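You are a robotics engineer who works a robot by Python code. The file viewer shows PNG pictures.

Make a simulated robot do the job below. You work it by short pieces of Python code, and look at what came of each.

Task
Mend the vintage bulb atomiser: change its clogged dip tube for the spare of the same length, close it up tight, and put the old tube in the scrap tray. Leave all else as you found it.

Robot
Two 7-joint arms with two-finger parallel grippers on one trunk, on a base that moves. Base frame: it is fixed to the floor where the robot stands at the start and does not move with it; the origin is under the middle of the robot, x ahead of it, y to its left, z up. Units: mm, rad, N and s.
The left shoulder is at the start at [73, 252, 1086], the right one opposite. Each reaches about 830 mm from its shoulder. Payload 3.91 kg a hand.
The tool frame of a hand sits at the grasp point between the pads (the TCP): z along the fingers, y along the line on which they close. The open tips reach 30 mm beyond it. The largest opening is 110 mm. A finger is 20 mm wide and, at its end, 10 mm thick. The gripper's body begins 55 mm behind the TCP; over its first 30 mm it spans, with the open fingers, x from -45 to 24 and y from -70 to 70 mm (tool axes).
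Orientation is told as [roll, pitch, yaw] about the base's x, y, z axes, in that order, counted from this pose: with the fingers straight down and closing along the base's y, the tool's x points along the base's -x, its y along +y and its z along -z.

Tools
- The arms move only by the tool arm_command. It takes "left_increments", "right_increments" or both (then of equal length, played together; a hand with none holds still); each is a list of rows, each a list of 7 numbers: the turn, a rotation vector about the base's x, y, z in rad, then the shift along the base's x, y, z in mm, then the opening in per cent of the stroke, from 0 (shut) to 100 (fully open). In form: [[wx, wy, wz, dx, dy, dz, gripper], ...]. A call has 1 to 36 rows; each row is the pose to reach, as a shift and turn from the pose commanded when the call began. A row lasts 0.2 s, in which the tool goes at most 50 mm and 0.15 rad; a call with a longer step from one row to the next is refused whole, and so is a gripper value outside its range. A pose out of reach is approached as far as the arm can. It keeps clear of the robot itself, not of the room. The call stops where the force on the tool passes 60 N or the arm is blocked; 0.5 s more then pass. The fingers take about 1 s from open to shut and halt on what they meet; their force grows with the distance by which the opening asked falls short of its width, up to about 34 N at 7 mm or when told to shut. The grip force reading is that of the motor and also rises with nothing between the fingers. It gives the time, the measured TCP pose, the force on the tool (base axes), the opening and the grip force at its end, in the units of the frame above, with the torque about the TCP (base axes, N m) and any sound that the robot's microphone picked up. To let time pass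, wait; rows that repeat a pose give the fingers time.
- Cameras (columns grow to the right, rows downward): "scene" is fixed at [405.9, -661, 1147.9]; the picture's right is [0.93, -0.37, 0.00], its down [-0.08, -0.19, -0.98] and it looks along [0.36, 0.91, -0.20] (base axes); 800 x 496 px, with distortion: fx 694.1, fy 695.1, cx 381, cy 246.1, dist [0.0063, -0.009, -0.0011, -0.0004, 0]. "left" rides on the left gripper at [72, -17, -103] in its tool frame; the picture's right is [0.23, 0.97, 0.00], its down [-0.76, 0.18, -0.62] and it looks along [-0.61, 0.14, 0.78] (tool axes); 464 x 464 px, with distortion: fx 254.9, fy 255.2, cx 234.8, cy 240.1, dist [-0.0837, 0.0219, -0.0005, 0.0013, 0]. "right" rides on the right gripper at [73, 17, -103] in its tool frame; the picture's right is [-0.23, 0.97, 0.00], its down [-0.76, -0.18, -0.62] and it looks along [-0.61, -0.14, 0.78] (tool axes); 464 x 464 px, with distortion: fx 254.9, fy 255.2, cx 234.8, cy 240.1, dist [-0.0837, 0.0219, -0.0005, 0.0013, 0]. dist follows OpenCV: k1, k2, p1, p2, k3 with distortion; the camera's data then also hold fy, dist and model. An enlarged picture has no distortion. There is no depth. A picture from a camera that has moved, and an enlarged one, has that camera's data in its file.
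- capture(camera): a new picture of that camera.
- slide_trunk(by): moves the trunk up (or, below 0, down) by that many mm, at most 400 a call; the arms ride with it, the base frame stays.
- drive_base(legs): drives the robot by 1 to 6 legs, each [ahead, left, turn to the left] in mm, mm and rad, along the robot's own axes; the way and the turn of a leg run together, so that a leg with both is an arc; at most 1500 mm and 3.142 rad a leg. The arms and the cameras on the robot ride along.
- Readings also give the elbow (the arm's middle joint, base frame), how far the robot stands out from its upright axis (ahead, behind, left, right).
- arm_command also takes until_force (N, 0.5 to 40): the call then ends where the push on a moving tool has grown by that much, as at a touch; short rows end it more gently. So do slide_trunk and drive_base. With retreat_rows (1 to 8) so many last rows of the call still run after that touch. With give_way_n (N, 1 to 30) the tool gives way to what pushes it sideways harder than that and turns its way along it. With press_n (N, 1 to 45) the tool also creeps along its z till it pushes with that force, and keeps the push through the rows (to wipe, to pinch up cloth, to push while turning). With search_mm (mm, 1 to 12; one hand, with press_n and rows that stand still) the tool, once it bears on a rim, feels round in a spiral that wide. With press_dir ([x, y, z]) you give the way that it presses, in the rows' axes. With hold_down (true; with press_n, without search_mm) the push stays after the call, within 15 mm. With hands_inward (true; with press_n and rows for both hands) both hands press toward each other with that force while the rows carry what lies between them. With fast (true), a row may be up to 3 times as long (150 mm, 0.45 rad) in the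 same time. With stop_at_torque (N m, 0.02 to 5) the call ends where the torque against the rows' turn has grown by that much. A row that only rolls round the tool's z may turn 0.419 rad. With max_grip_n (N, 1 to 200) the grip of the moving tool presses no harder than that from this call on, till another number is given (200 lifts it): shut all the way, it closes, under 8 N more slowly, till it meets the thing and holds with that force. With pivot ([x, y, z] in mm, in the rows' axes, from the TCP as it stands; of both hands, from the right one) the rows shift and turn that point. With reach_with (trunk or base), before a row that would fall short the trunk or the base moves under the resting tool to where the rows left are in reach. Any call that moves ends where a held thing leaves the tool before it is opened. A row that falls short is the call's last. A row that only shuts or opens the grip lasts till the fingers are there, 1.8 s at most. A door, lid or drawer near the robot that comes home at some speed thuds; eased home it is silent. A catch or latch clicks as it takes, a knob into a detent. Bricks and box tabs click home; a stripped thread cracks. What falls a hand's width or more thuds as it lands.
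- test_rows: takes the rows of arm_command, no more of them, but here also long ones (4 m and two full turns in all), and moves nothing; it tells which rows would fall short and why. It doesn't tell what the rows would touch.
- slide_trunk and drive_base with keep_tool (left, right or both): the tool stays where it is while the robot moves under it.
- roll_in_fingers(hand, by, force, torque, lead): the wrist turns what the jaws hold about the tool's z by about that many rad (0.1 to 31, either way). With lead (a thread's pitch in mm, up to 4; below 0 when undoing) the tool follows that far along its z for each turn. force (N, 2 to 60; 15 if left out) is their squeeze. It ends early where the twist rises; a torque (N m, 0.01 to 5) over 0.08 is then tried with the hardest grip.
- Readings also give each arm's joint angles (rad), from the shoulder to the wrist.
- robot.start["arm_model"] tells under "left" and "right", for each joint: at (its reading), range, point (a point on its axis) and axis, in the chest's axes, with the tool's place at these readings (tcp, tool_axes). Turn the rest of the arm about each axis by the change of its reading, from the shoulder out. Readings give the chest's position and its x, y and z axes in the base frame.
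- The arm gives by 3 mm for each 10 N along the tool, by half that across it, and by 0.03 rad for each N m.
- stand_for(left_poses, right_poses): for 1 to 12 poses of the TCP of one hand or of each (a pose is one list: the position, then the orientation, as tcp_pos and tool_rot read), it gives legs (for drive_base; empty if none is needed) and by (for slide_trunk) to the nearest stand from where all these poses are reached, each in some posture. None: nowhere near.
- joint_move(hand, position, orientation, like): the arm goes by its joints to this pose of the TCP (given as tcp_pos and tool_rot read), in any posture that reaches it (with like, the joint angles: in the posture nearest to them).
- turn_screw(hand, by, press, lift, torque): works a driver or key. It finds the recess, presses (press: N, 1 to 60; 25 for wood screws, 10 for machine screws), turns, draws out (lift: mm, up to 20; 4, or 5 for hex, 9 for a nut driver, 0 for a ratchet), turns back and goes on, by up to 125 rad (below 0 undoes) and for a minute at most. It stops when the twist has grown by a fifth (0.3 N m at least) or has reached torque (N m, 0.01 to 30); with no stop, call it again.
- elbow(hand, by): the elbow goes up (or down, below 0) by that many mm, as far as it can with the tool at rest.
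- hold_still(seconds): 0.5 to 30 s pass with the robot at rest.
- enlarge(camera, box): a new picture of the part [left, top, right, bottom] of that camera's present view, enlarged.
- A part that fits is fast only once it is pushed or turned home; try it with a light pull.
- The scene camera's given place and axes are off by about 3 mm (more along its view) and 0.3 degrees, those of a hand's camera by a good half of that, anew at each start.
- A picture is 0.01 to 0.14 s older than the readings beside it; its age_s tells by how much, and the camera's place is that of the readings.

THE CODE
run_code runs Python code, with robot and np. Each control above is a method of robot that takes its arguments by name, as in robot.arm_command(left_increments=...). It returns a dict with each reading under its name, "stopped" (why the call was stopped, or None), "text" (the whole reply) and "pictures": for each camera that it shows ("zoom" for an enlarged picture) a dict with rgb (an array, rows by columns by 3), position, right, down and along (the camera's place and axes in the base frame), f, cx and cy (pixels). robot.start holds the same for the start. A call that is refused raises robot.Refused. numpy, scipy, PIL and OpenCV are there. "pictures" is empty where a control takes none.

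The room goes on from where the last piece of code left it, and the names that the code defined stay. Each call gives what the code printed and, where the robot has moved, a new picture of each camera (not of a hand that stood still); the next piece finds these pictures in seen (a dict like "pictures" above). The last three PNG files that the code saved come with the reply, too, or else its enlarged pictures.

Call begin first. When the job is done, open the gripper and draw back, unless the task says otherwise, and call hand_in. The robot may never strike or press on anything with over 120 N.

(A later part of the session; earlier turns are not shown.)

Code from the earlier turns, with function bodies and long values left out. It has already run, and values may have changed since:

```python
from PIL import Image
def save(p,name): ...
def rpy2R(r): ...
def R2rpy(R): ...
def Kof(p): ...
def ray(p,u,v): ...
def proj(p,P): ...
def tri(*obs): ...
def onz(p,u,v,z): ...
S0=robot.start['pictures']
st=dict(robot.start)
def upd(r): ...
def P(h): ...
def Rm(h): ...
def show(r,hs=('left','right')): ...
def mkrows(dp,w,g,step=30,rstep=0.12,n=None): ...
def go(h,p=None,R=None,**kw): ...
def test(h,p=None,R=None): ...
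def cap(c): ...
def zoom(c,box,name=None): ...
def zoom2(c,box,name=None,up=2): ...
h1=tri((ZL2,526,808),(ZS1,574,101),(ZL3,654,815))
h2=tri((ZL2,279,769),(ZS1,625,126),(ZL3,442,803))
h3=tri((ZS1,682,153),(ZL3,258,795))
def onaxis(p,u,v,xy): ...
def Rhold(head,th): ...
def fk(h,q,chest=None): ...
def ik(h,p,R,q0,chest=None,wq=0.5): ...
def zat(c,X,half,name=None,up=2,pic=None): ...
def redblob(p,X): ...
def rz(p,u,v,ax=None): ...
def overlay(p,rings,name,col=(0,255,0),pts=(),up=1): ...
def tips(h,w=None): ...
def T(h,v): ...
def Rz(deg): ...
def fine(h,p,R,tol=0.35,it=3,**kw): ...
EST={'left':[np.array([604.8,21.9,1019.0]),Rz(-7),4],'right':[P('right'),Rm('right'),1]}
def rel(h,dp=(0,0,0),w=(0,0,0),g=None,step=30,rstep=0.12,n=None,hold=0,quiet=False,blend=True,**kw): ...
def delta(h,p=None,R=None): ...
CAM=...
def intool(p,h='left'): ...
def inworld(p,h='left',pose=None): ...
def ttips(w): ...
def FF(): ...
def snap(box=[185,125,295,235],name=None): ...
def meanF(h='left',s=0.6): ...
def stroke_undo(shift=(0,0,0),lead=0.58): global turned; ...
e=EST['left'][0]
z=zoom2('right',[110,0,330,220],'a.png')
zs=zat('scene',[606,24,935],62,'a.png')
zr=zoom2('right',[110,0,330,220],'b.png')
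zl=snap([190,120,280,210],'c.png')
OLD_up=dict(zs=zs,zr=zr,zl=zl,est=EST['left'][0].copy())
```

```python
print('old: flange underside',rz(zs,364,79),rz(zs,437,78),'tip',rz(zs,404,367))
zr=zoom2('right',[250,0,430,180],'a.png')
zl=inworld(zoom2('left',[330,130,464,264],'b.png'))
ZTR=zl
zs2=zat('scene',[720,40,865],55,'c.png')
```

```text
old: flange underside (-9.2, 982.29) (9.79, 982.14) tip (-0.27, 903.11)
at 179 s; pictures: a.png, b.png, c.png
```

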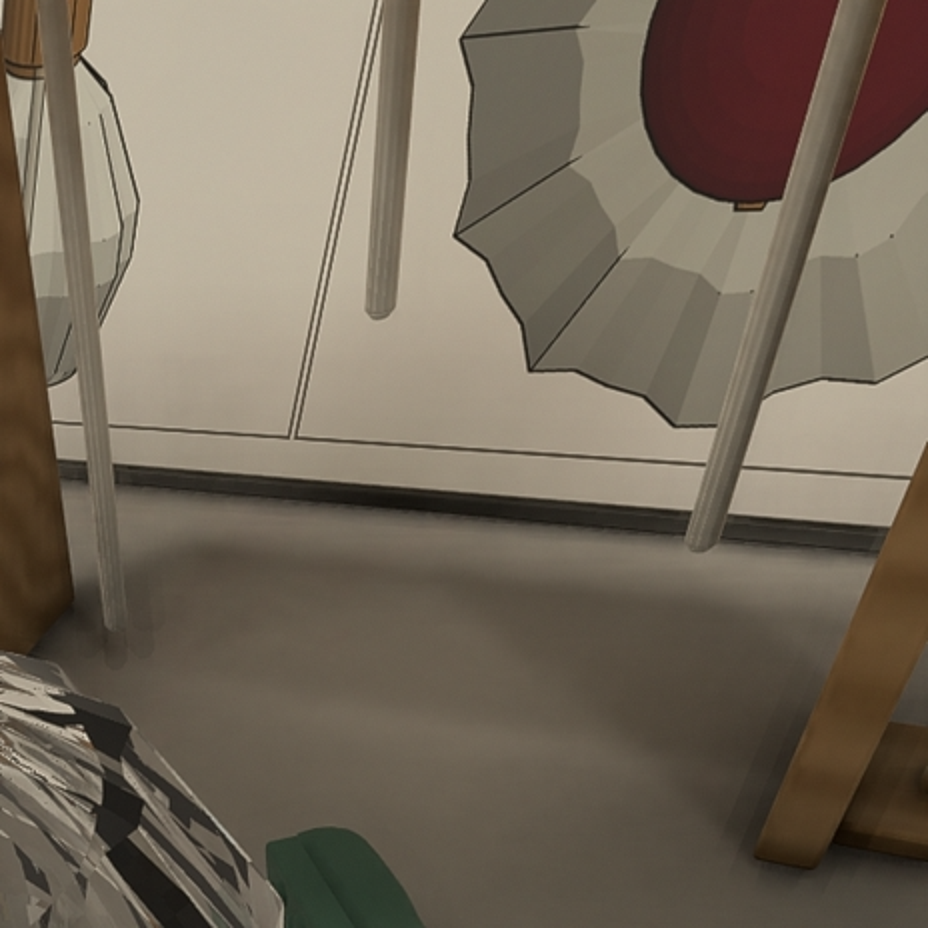

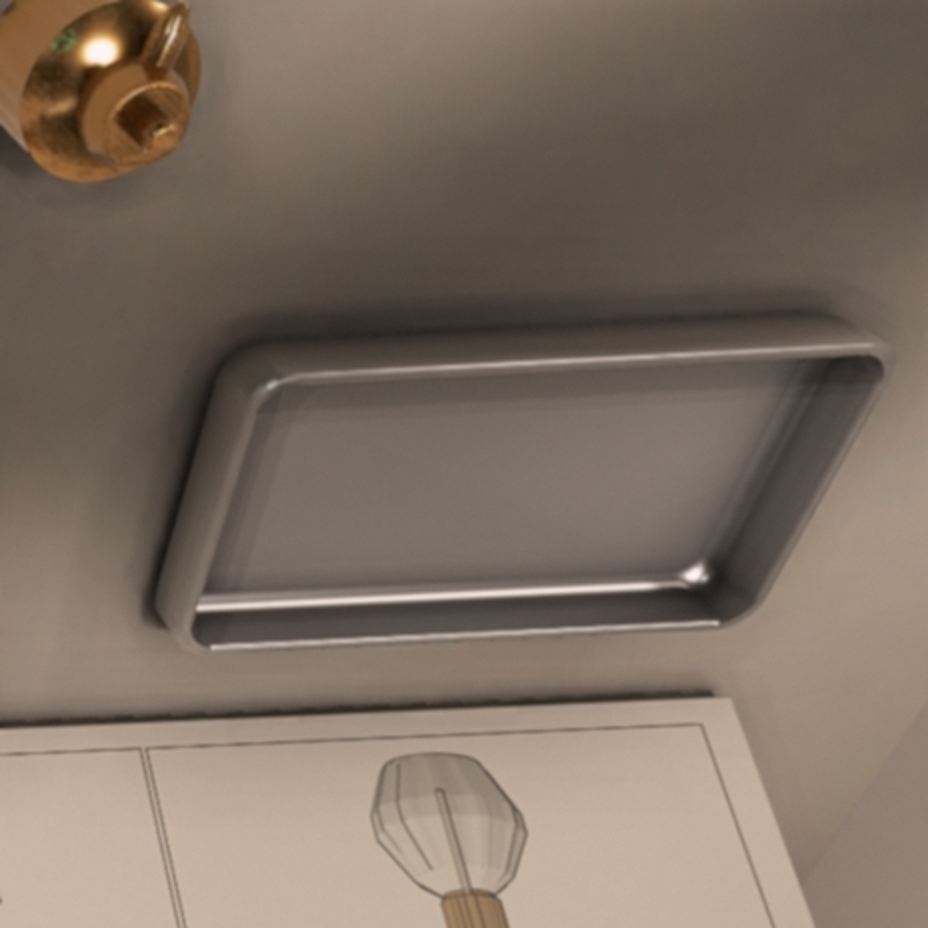

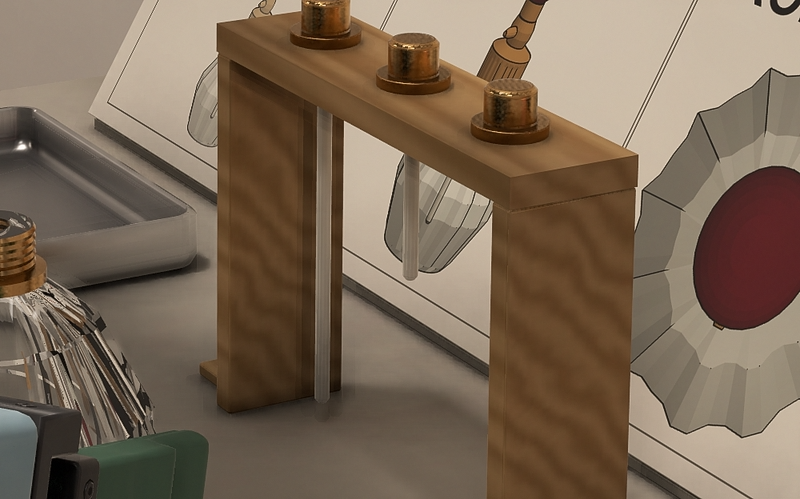

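```python
print('spare ends (right cam)',onaxis(zr,112,628,h1[0])[2],onaxis(zr,380,316,h2[0])[2],onaxis(zr,702,548,h3[0])[2])
cor=np.array([onz(ZTR,u,v,816) for u,v in[(260,378),(895,347),(745,622),(187,648)]]); print(cor,cor.mean(0))
print('floor corner',onz(S0['left'],437,222,0),onz(S0['left'],463,180,0),'table left edge',onz(S0['left'],381,139,800),onz(S0['left'],320,285,800))
def Rtilt(head,e):
    return rpy2R([0,-(np.pi/2-np.radians(e)),np.radians(head)])
TC=np.array([684.,270.])
for hd in(-60,-70):
  for e in(27,):
    R=Rtilt(hd,e); d=np.array([np.cos(np.radians(hd)),np.sin(np.radians(hd))])
    tip=np.r_[TC+42*d,805]; p=tip-111*R[:,2]; print(hd,e,p,'cam',p+R@CAM['left']['position'])
    q,er=ik('left',p,R,st['left_joint angles']); print(q,er,fk('left',q)[2][3],fk('left',q)[2][5])
    test('left',p+[0,0,0],R)
```

```text
spare ends (right cam) 812.4751480201583 863.1446061704277 836.7566772593908
[[661.317 202.301 816.   ]
 [645.639 326.645 816.   ]
 [711.403 336.245 816.   ]
 [727.452 212.865 816.   ]] [686.453 269.514 816.   ]
floor corner [ 884.023 1448.713    0.   ] [ 632.928 1400.924    0.   ] table left edge [440.541 375.66  800.   ] [716.634 417.01  800.   ]
-60 27 [655.549 319.278 855.393] cam [578.123 418.123 837.188]
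[ 0.875  1.285 -0.809  1.54  -0.583  0.793  1.523] 3.17051446706793e-05 [ 285.243  489.719 1056.124] [570.889 465.884 941.625]
every row is in reach
-70 27 [664.538 323.47  855.393] cam [605.453 434.258 837.188]
[ 0.702  0.879 -0.117  1.355  1.958 -1.359 -1.425] 0.000431820678729166 [302.548 430.498 951.205] [606.628 482.564 941.599]
every row is in reach
at 179 s; pictures: scene
```

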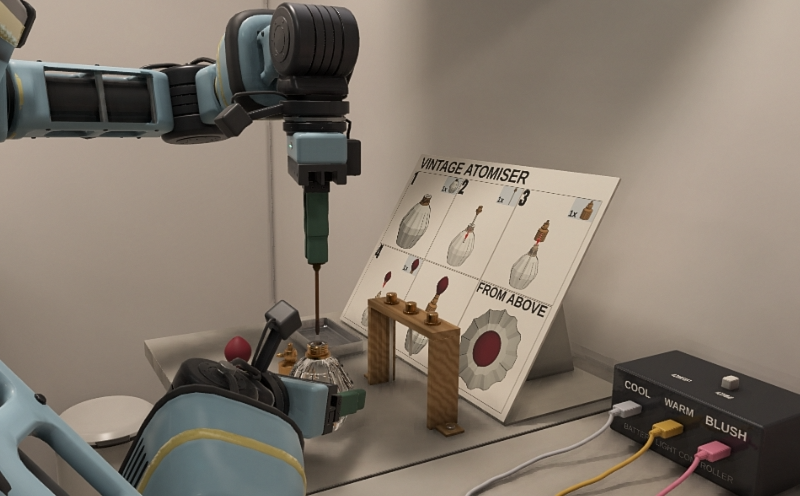

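```python
TC=np.array([686.,269.5]); hd=-66; RT=Rtilt(hd,27); d=np.array([np.cos(np.radians(hd)),np.sin(np.radians(hd))])
tipT=np.r_[TC+42*d,805]; pT=tipT-111*RT[:,2]; print(pT)
r=rel('left',[0,0,20],quiet=True)
r=go('left',[630,300,1010],Rz(-45),step=25,quiet=True)
test('left',pT+[0,0,90],RT)
r=go('left',pT+[0,0,90],RT,step=20,rstep=0.08,hold=1)
print(r['left_elbow'])
test('left',pT,RT)
```

```text
[662.856 321.482 855.393]
every row is in reach
t 185.6 stopped: None
  left [663.6, 321.7, 945.8] [0.004, -1.101, -1.152] F [0.0, -0.4, 0.3] T [-0.03, -0.01, 0.02] w 11.7 g 12.5 q [1.396, 1.382, -1.225, 1.566, 2.632, -0.925, -1.546]
  | left joints allow a turn about the tool's z of: [1.571, -4.712]
   est [663.104 321.555 945.529] [ 0.001 -1.1   -1.152]
[295.0, 497.3, 1111.2]
every row is in reach
at 186 s; pictures: scene, left
```

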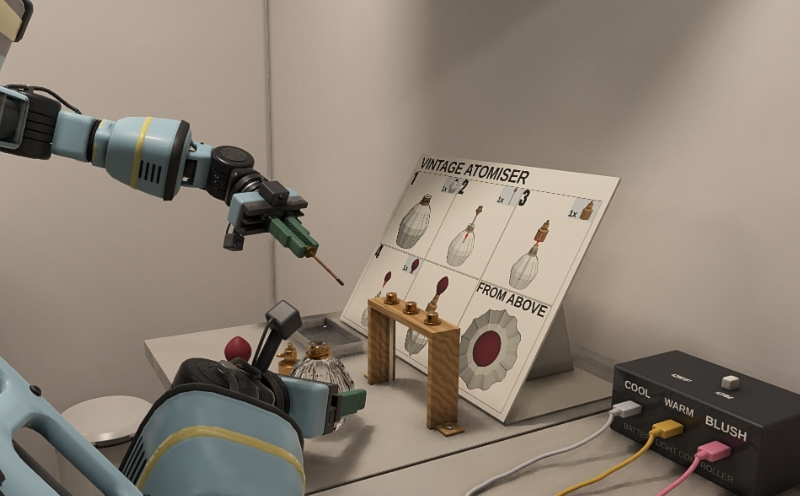

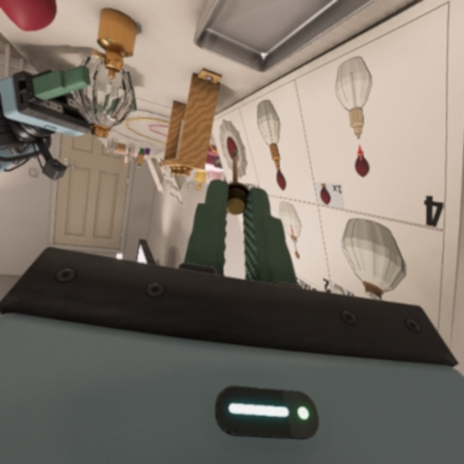

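```python
r=go('left',pT+[0,0,25],RT,step=12,until_force=4,quiet=True)
r=go('left',pT+[0,0,1],RT,step=3,until_force=2.5,hold=1)
zs=zat('scene',[680,280,830],40,'a.png'); zr=zat('right',[686,270,820],45,'b.png')
```

```text
t 190.9 stopped: None
  left [662.5, 321.5, 857.5] [0.004, -1.102, -1.159] F [0.1, 0.2, 0.0] T [-0.01, 0.02, -0.01] w 11.7 g 13.2 q [1.18, 1.271, -1.134, 1.431, 2.658, -0.916, -1.73]
  | left joints allow a turn about the tool's z of: [1.396, -4.712]
   est [662.767 321.487 856.67 ] [ 0.001 -1.1   -1.154]
at 191 s; pictures: scene, left, a.png, b.png
```

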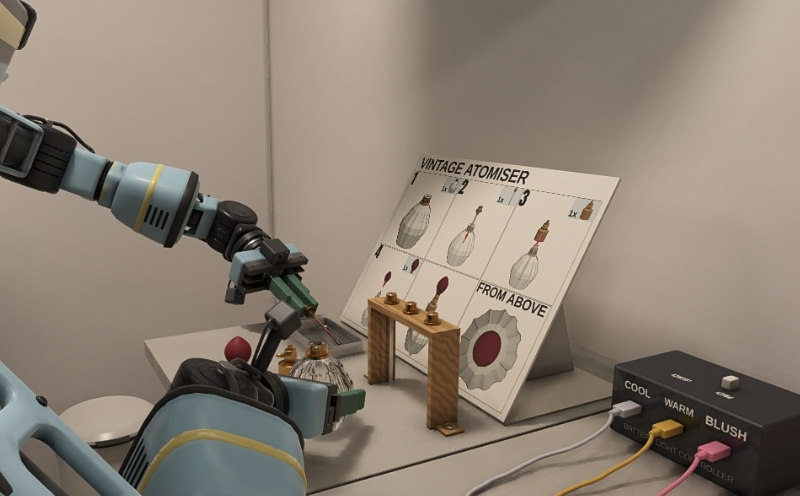

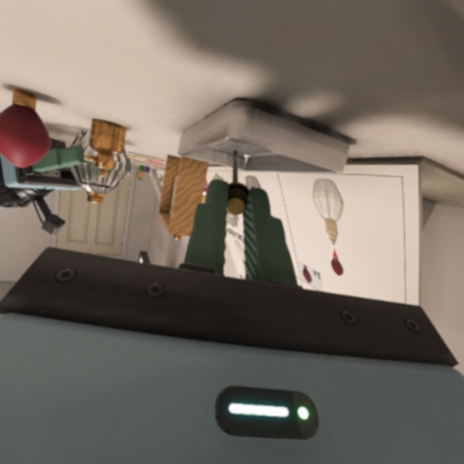

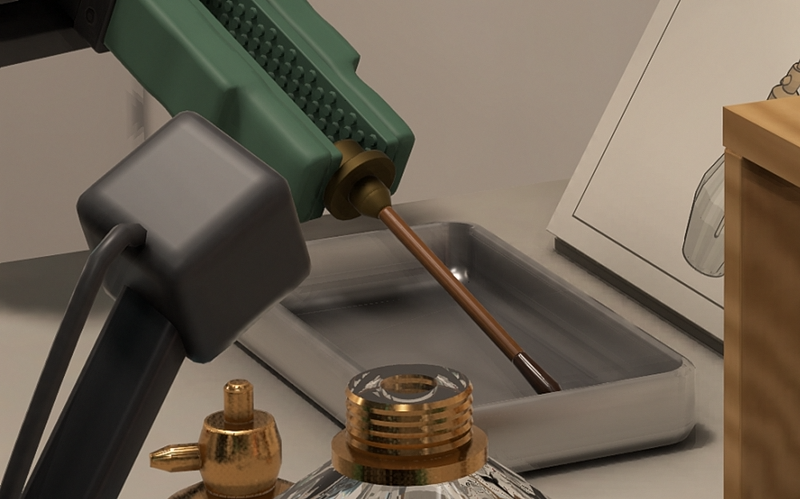

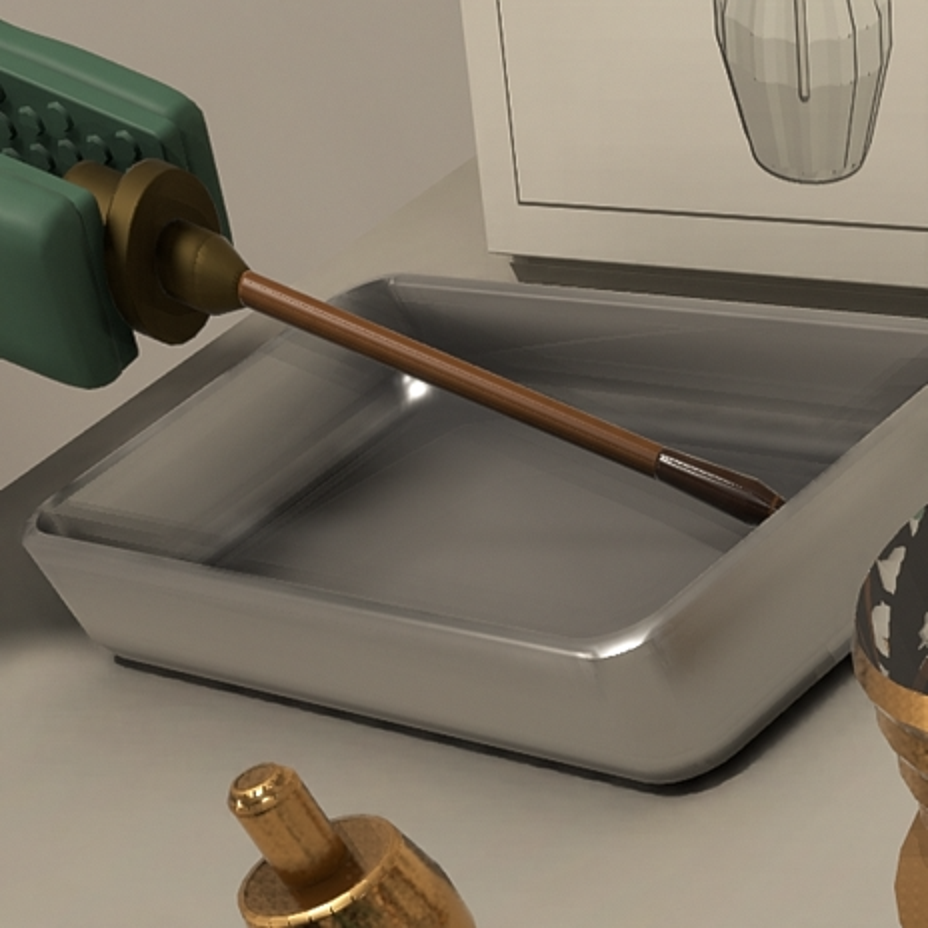

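```python
r=rel('left',[0,0,-2.2],n=3,until_force=1.5,hold=1,quiet=True)
r=rel('left',g=0,n=1,hold=2,max_grip_n=3,blend=False,quiet=True)
r=rel('left',g=15,n=1,hold=2,blend=False)
r=rel('left',g=25,n=1,hold=3,blend=False)
zs=zat('scene',[680,280,830],40,'a.png'); zr=zat('right',[686,270,820],45,'b.png')
```

```text
t 193.5 stopped: None
  left [663.2, 322.7, 853.7] [0.005, -1.102, -1.158] F [0.4, 0.4, -0.2] T [0.02, 0.0, 0.03] w 16.7 g 0.1 q [1.175, 1.265, -1.134, 1.422, 2.66, -0.916, -1.738]
  | left joints allow a turn about the tool's z of: [1.396, -4.712]
   est [662.874 321.769 854.336] [ 0.002 -1.101 -1.155]
t 194.7 stopped: None
  left [663.2, 322.7, 853.8] [0.005, -1.102, -1.158] F [0.2, -0.4, 0.4] T [-0.01, 0.0, -0.01] w 27.8 g 0.0 q [1.175, 1.265, -1.133, 1.422, 2.66, -0.916, -1.738]
  | left joints allow a turn about the tool's z of: [1.396, -4.712]
   est [662.874 321.769 854.336] [ 0.002 -1.101 -1.155]
at 195 s; pictures: scene, left, a.png, b.png
```

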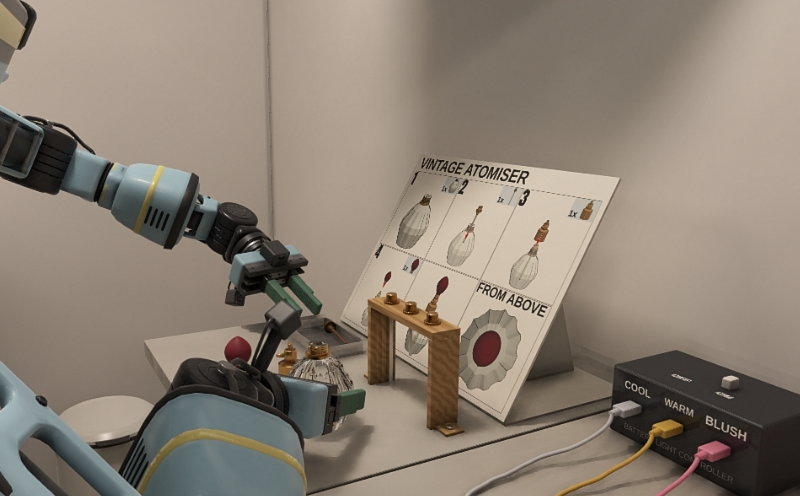

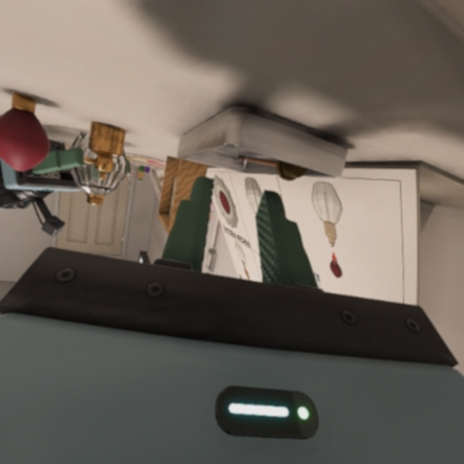

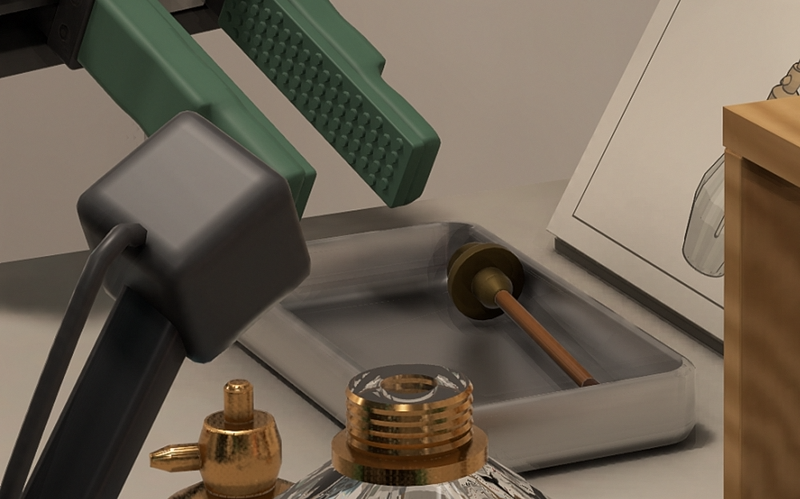

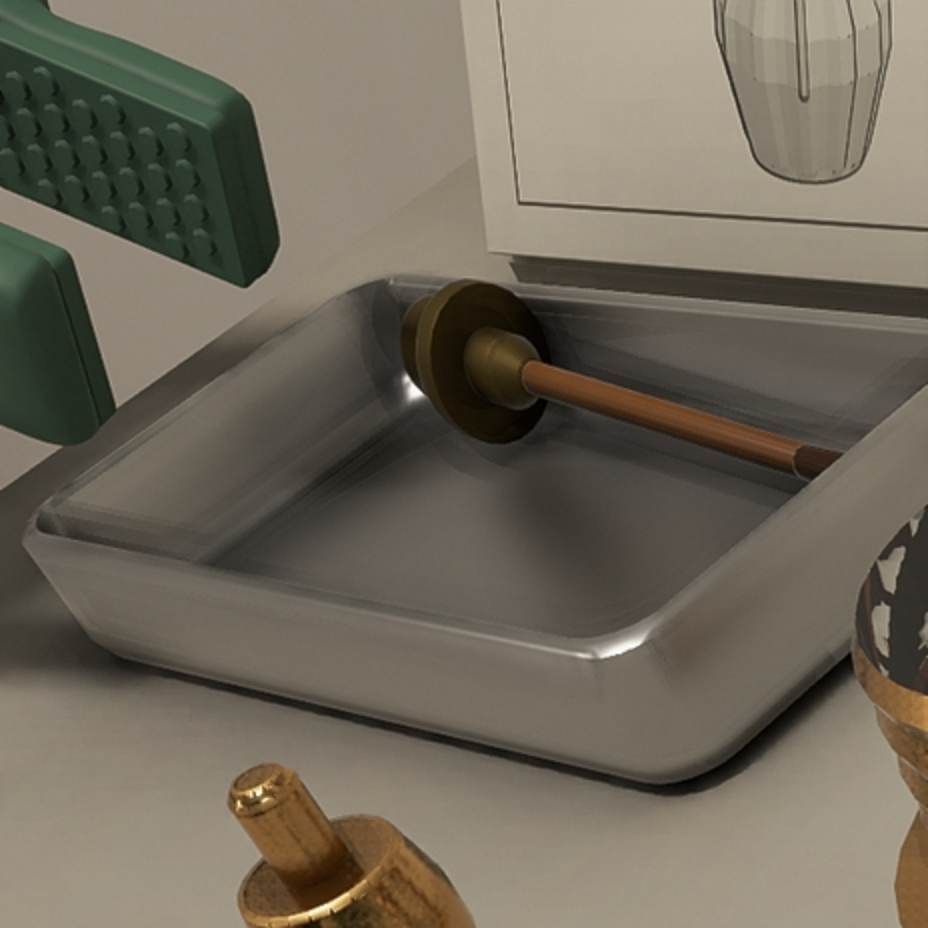

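```python
r=go('left',pT+[0,0,90],RT,step=15,quiet=True)
r=go('left',[630,300,1010],Rz(-45),step=20,rstep=0.08,quiet=True)
r=go('left',[660,130,1010],Rz(-9),step=25,quiet=True)
test('left',[728,-5,975],Rz(-9))
r=go('left',[728,-5,1000],Rz(-9),step=25,quiet=True)
r=go('left',[728,-5,957],Rz(-9),step=10,hold=1,until_force=4)
z=snap([190,140,280,230]); e=EST['left'][0]
overlay(z,[(0,0,e[2]-921,6),(0,0,e[2]-912.3,9.45)],'a.png'); zs=zat('scene',[728,-5,920],30,'b.png')
```

```text
every row is in reach
t 205.6 stopped: None
  left [728.9, -5.0, 956.1] [0.005, -0.002, -0.157] F [0.2, -0.7, 0.3] T [-0.03, 0.01, -0.01] w 27.8 g 0.1 q [1.888, 0.279, -1.389, 1.332, 1.415, -1.686, 0.873]
  | left joints allow a turn about the tool's z of: [3.84, -2.094]
   est [728.225  -5.    956.775] [ 0.001 -0.    -0.157]
at 206 s; pictures: scene, left, a.png, b.png
```

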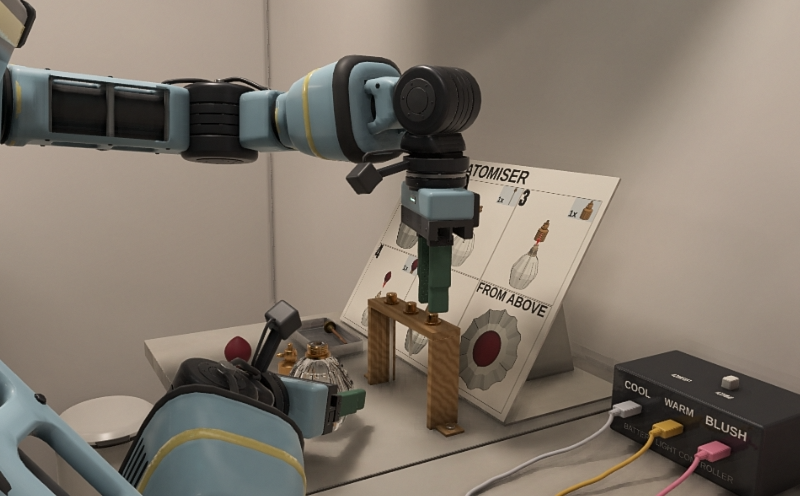

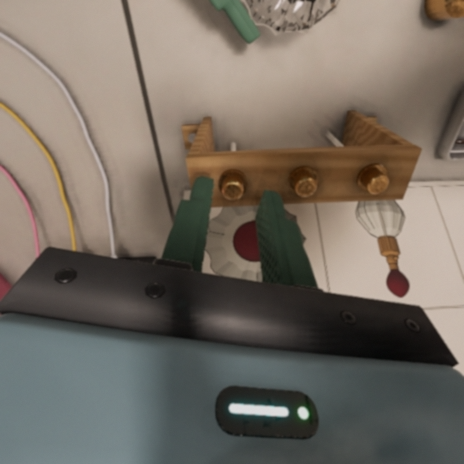

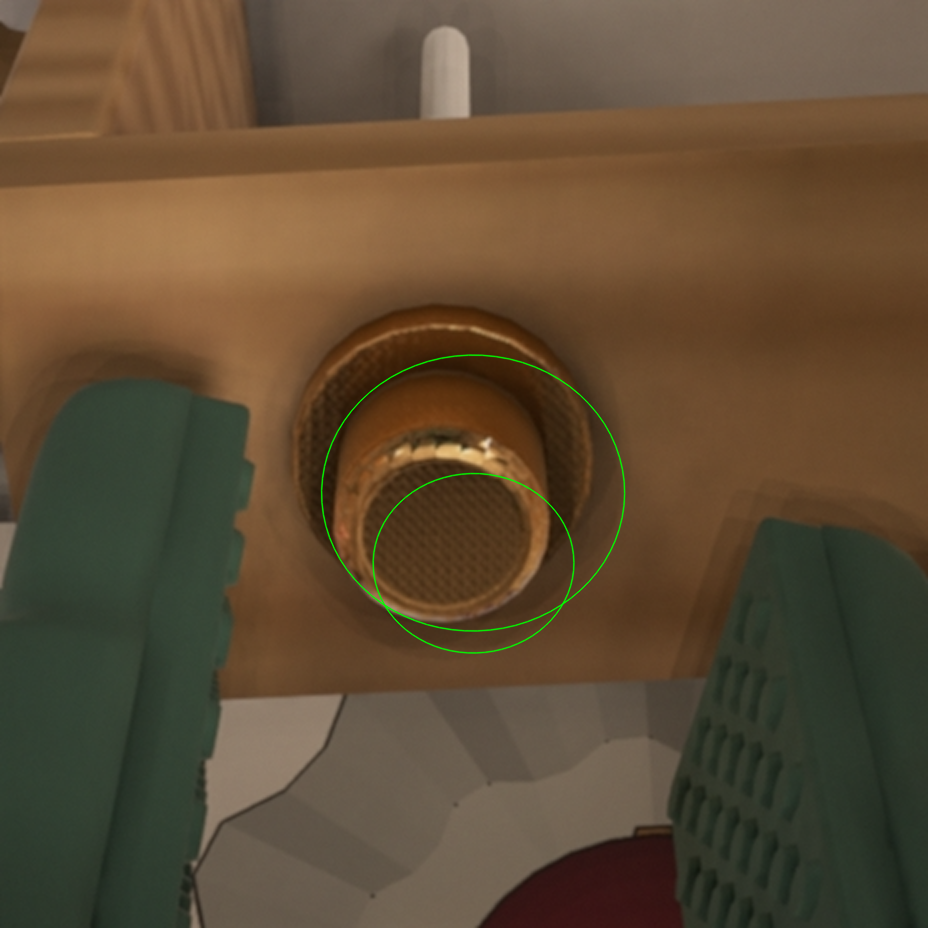

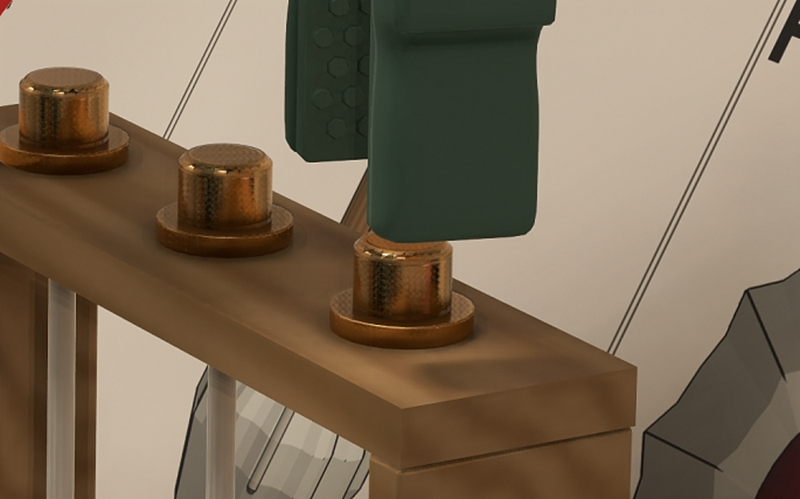

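```python
SP=EST['left'][0][:2]+[-1.8,-2.0]
r=go('left',[*SP,950],Rz(-9),step=4,hold=1,until_force=4,quiet=True)
r=go('left',[*SP,943.8],Rz(-9),step=3,hold=1,until_force=3,g=22)
z=snap([190,140,280,230]); e=EST['left'][0]
overlay(z,[(0,0,e[2]-921,6),(0,0,e[2]-912.3,9.45)],'a.png'); zs=zat('scene',[728,-5,920],30,'b.png')
```

```text
t 207.4 stopped: None
  left [726.9, -6.1, 943.4] [0.005, -0.002, -0.157] F [0.4, 0.6, 0.4] T [-0.02, 0.02, -0.02] w 23.7 g 0.2 q [1.885, 0.283, -1.417, 1.34, 1.419, -1.656, 0.883]
  | left joints allow a turn about the tool's z of: [3.84, -2.094]
   est [726.504  -6.85  943.733] [ 0.     0.    -0.157]
at 207 s; pictures: scene, left, a.png, b.png
```

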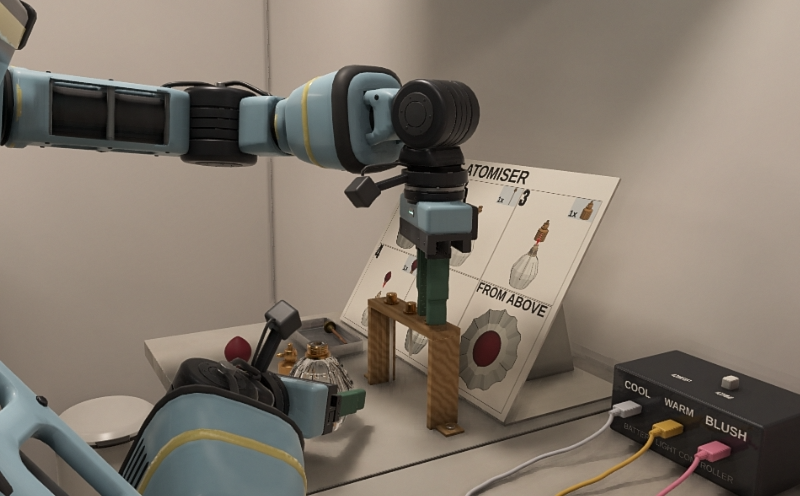

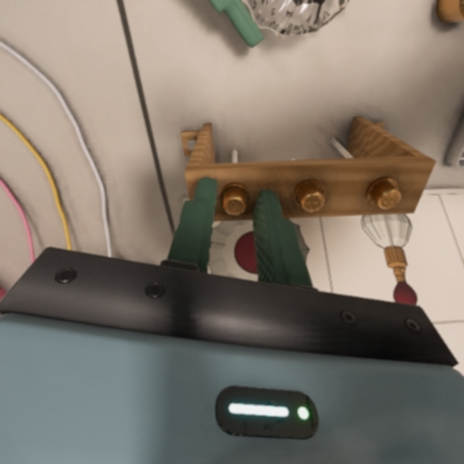

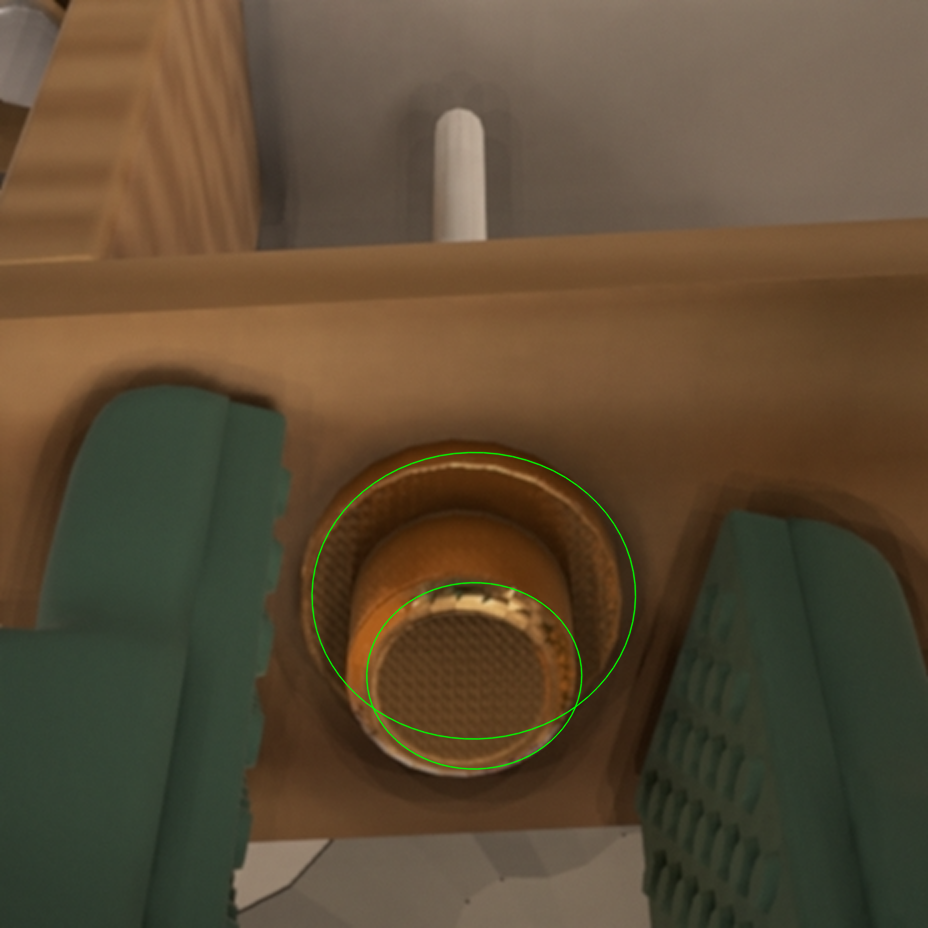

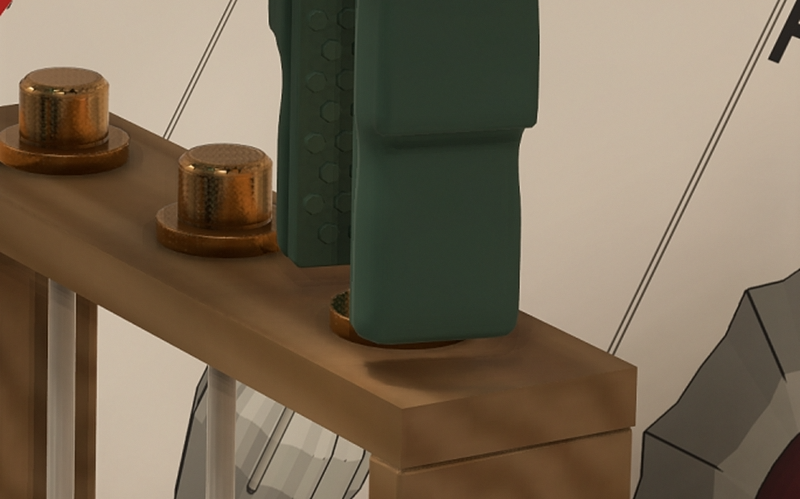

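```python
r=rel('left',[0,-0.8,-0.3],n=1,g=17,hold=1,quiet=True,blend=False)
r=rel('left',g=0,n=1,hold=4,max_grip_n=15,blend=False); 
z=snap([190,140,280,230],'a.png')
r=rel('left',[0,0,12],n=8,until_force=4,hold=1)
if not r['stopped']: r=rel('left',[0,0,78],n=16,until_force=3,hold=1)
zs=zat('scene',[728,-5,955],62,'b.png'); zl=snap([190,120,280,210],'c.png')
```

```text
t 210.4 stopped: None
  left [725.7, -6.8, 943.4] [0.005, -0.002, -0.157] F [-0.1, 0.5, -0.2] T [-0.01, 0.0, 0.03] w 12.0 g 13.2 q [1.885, 0.281, -1.417, 1.34, 1.419, -1.656, 0.885]
  | left joints allow a turn about the tool's z of: [3.84, -2.094]
   est [726.504  -7.65  943.433] [ 0.     0.    -0.157]
t 212.4 stopped: None
  left [726.3, -7.8, 955.1] [0.005, -0.002, -0.157] F [0.2, 0.3, 0.0] T [0.02, -0.02, 0.01] w 12.0 g 13.7 q [1.901, 0.279, -1.405, 1.34, 1.429, -1.676, 0.885]
  | left joints allow a turn about the tool's z of: [3.84, -2.094]
   est [726.47   -7.675 955.378] [ 0.     0.    -0.157]
t 216.0 stopped: None
  left [726.8, -7.5, 1032.4] [0.005, -0.002, -0.157] F [0.6, -0.6, -0.2] T [-0.03, 0.0, 0.01] w 12.0 g 12.8 q [2.025, 0.262, -1.349, 1.309, 1.517, -1.791, 0.883]
  | left joints allow a turn about the tool's z of: [3.84, -2.094]
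   est [ 726.58    -7.617 1033.052] [ 0.     0.    -0.157]
at 216 s; pictures: scene, left, a.png, b.png, c.png
```

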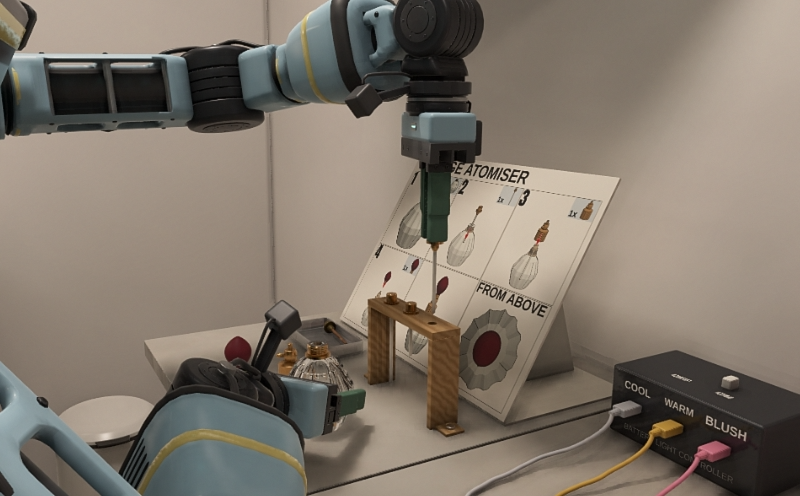

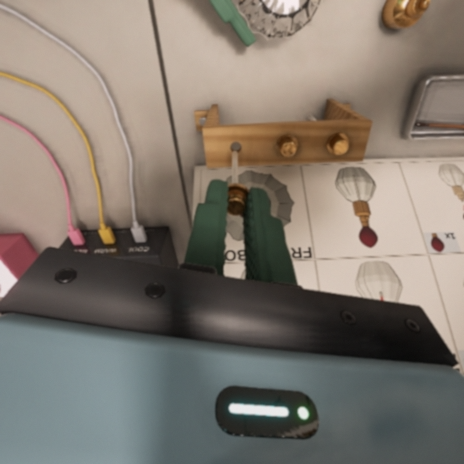

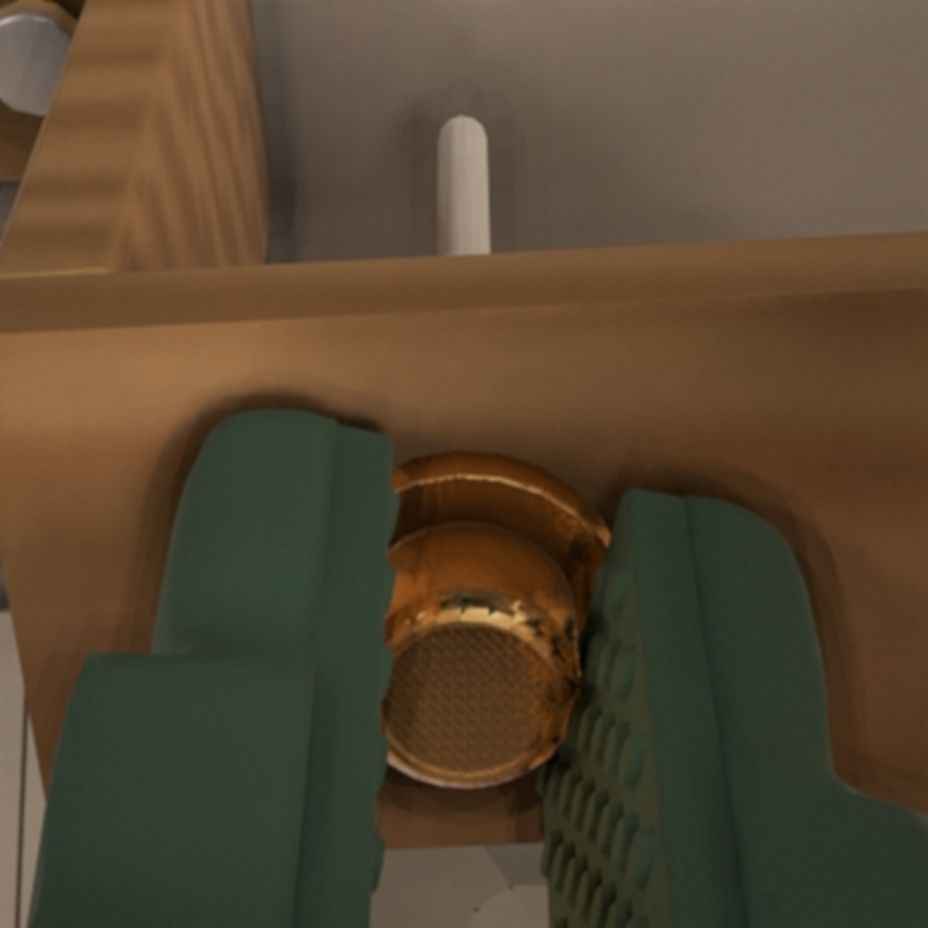

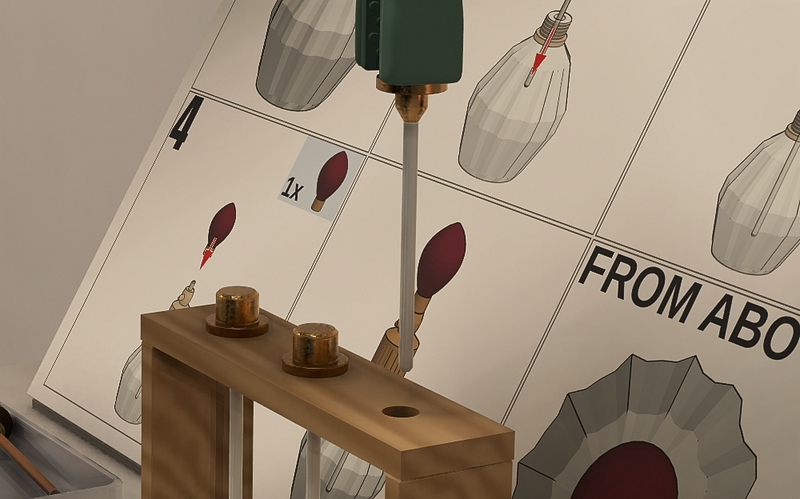

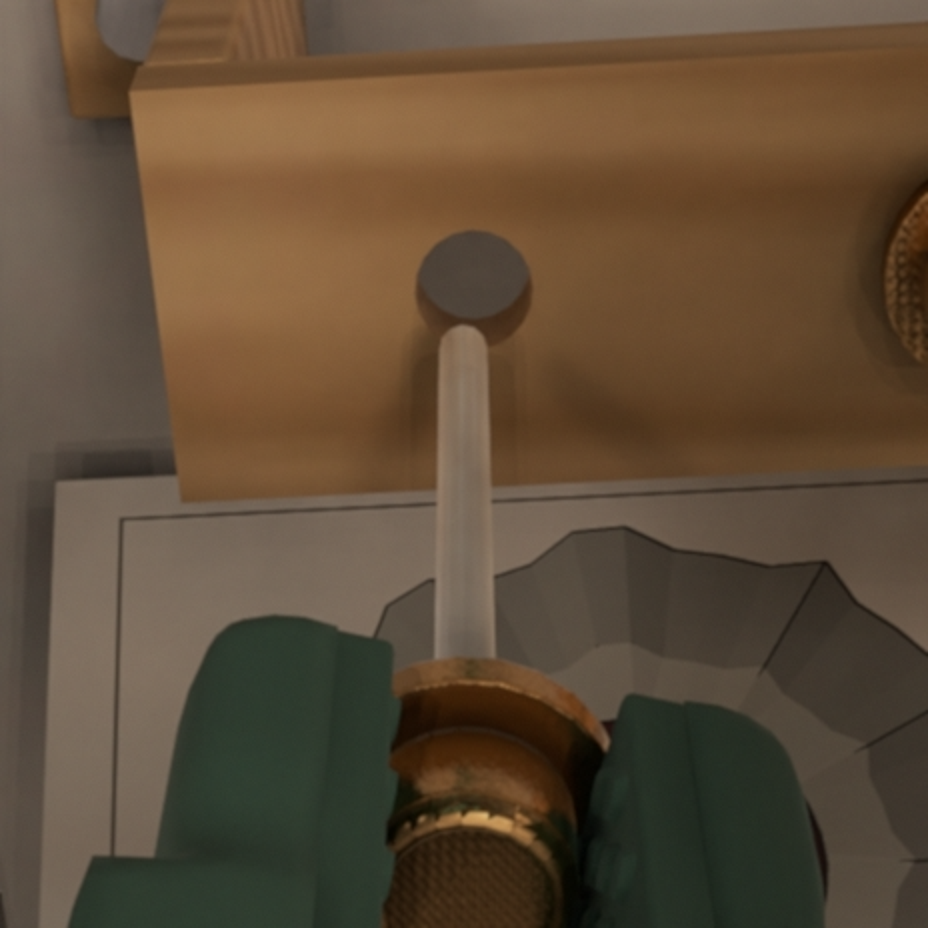

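```python
r=rel('left',[0,0,8],quiet=True)
r=go('left',[605.7,23.1,1038],Rz(-9),step=20,quiet=True)
r=go('left',OLD_up['est'],Rz(-9),step=8,hold=2)
zs=zat('scene',[606,24,935],62); zr=zoom2('right',[110,0,330,220]); zl=snap([190,120,280,210],'c.png')
Image.fromarray(np.hstack([OLD_up['zs']['rgb'][:,250:550],zs['rgb'][:,250:550]]).astype(np.uint8)).resize((1200,998)).save('a.png')
Image.fromarray(np.hstack([OLD_up['zr']['rgb'][:700,100:600],zr['rgb'][:700,100:600]]).astype(np.uint8)).save('b.png')
```

```text
t 219.7 stopped: None
  left [605.9, 22.2, 1014.3] [-0.005, 0.002, -0.156] F [0.6, 1.2, 1.1] T [0.01, 0.0, 0.0] w 12.0 g 13.4 q [1.983, 0.513, -1.375, 1.909, 1.611, -1.745, 1.239]
  | left joints allow a turn about the tool's z of: [4.189, -1.745]
   est [ 605.775   22.842 1014.142] [-0.001  0.    -0.157]
at 220 s; pictures: scene, left, c.png, a.png, b.png
```

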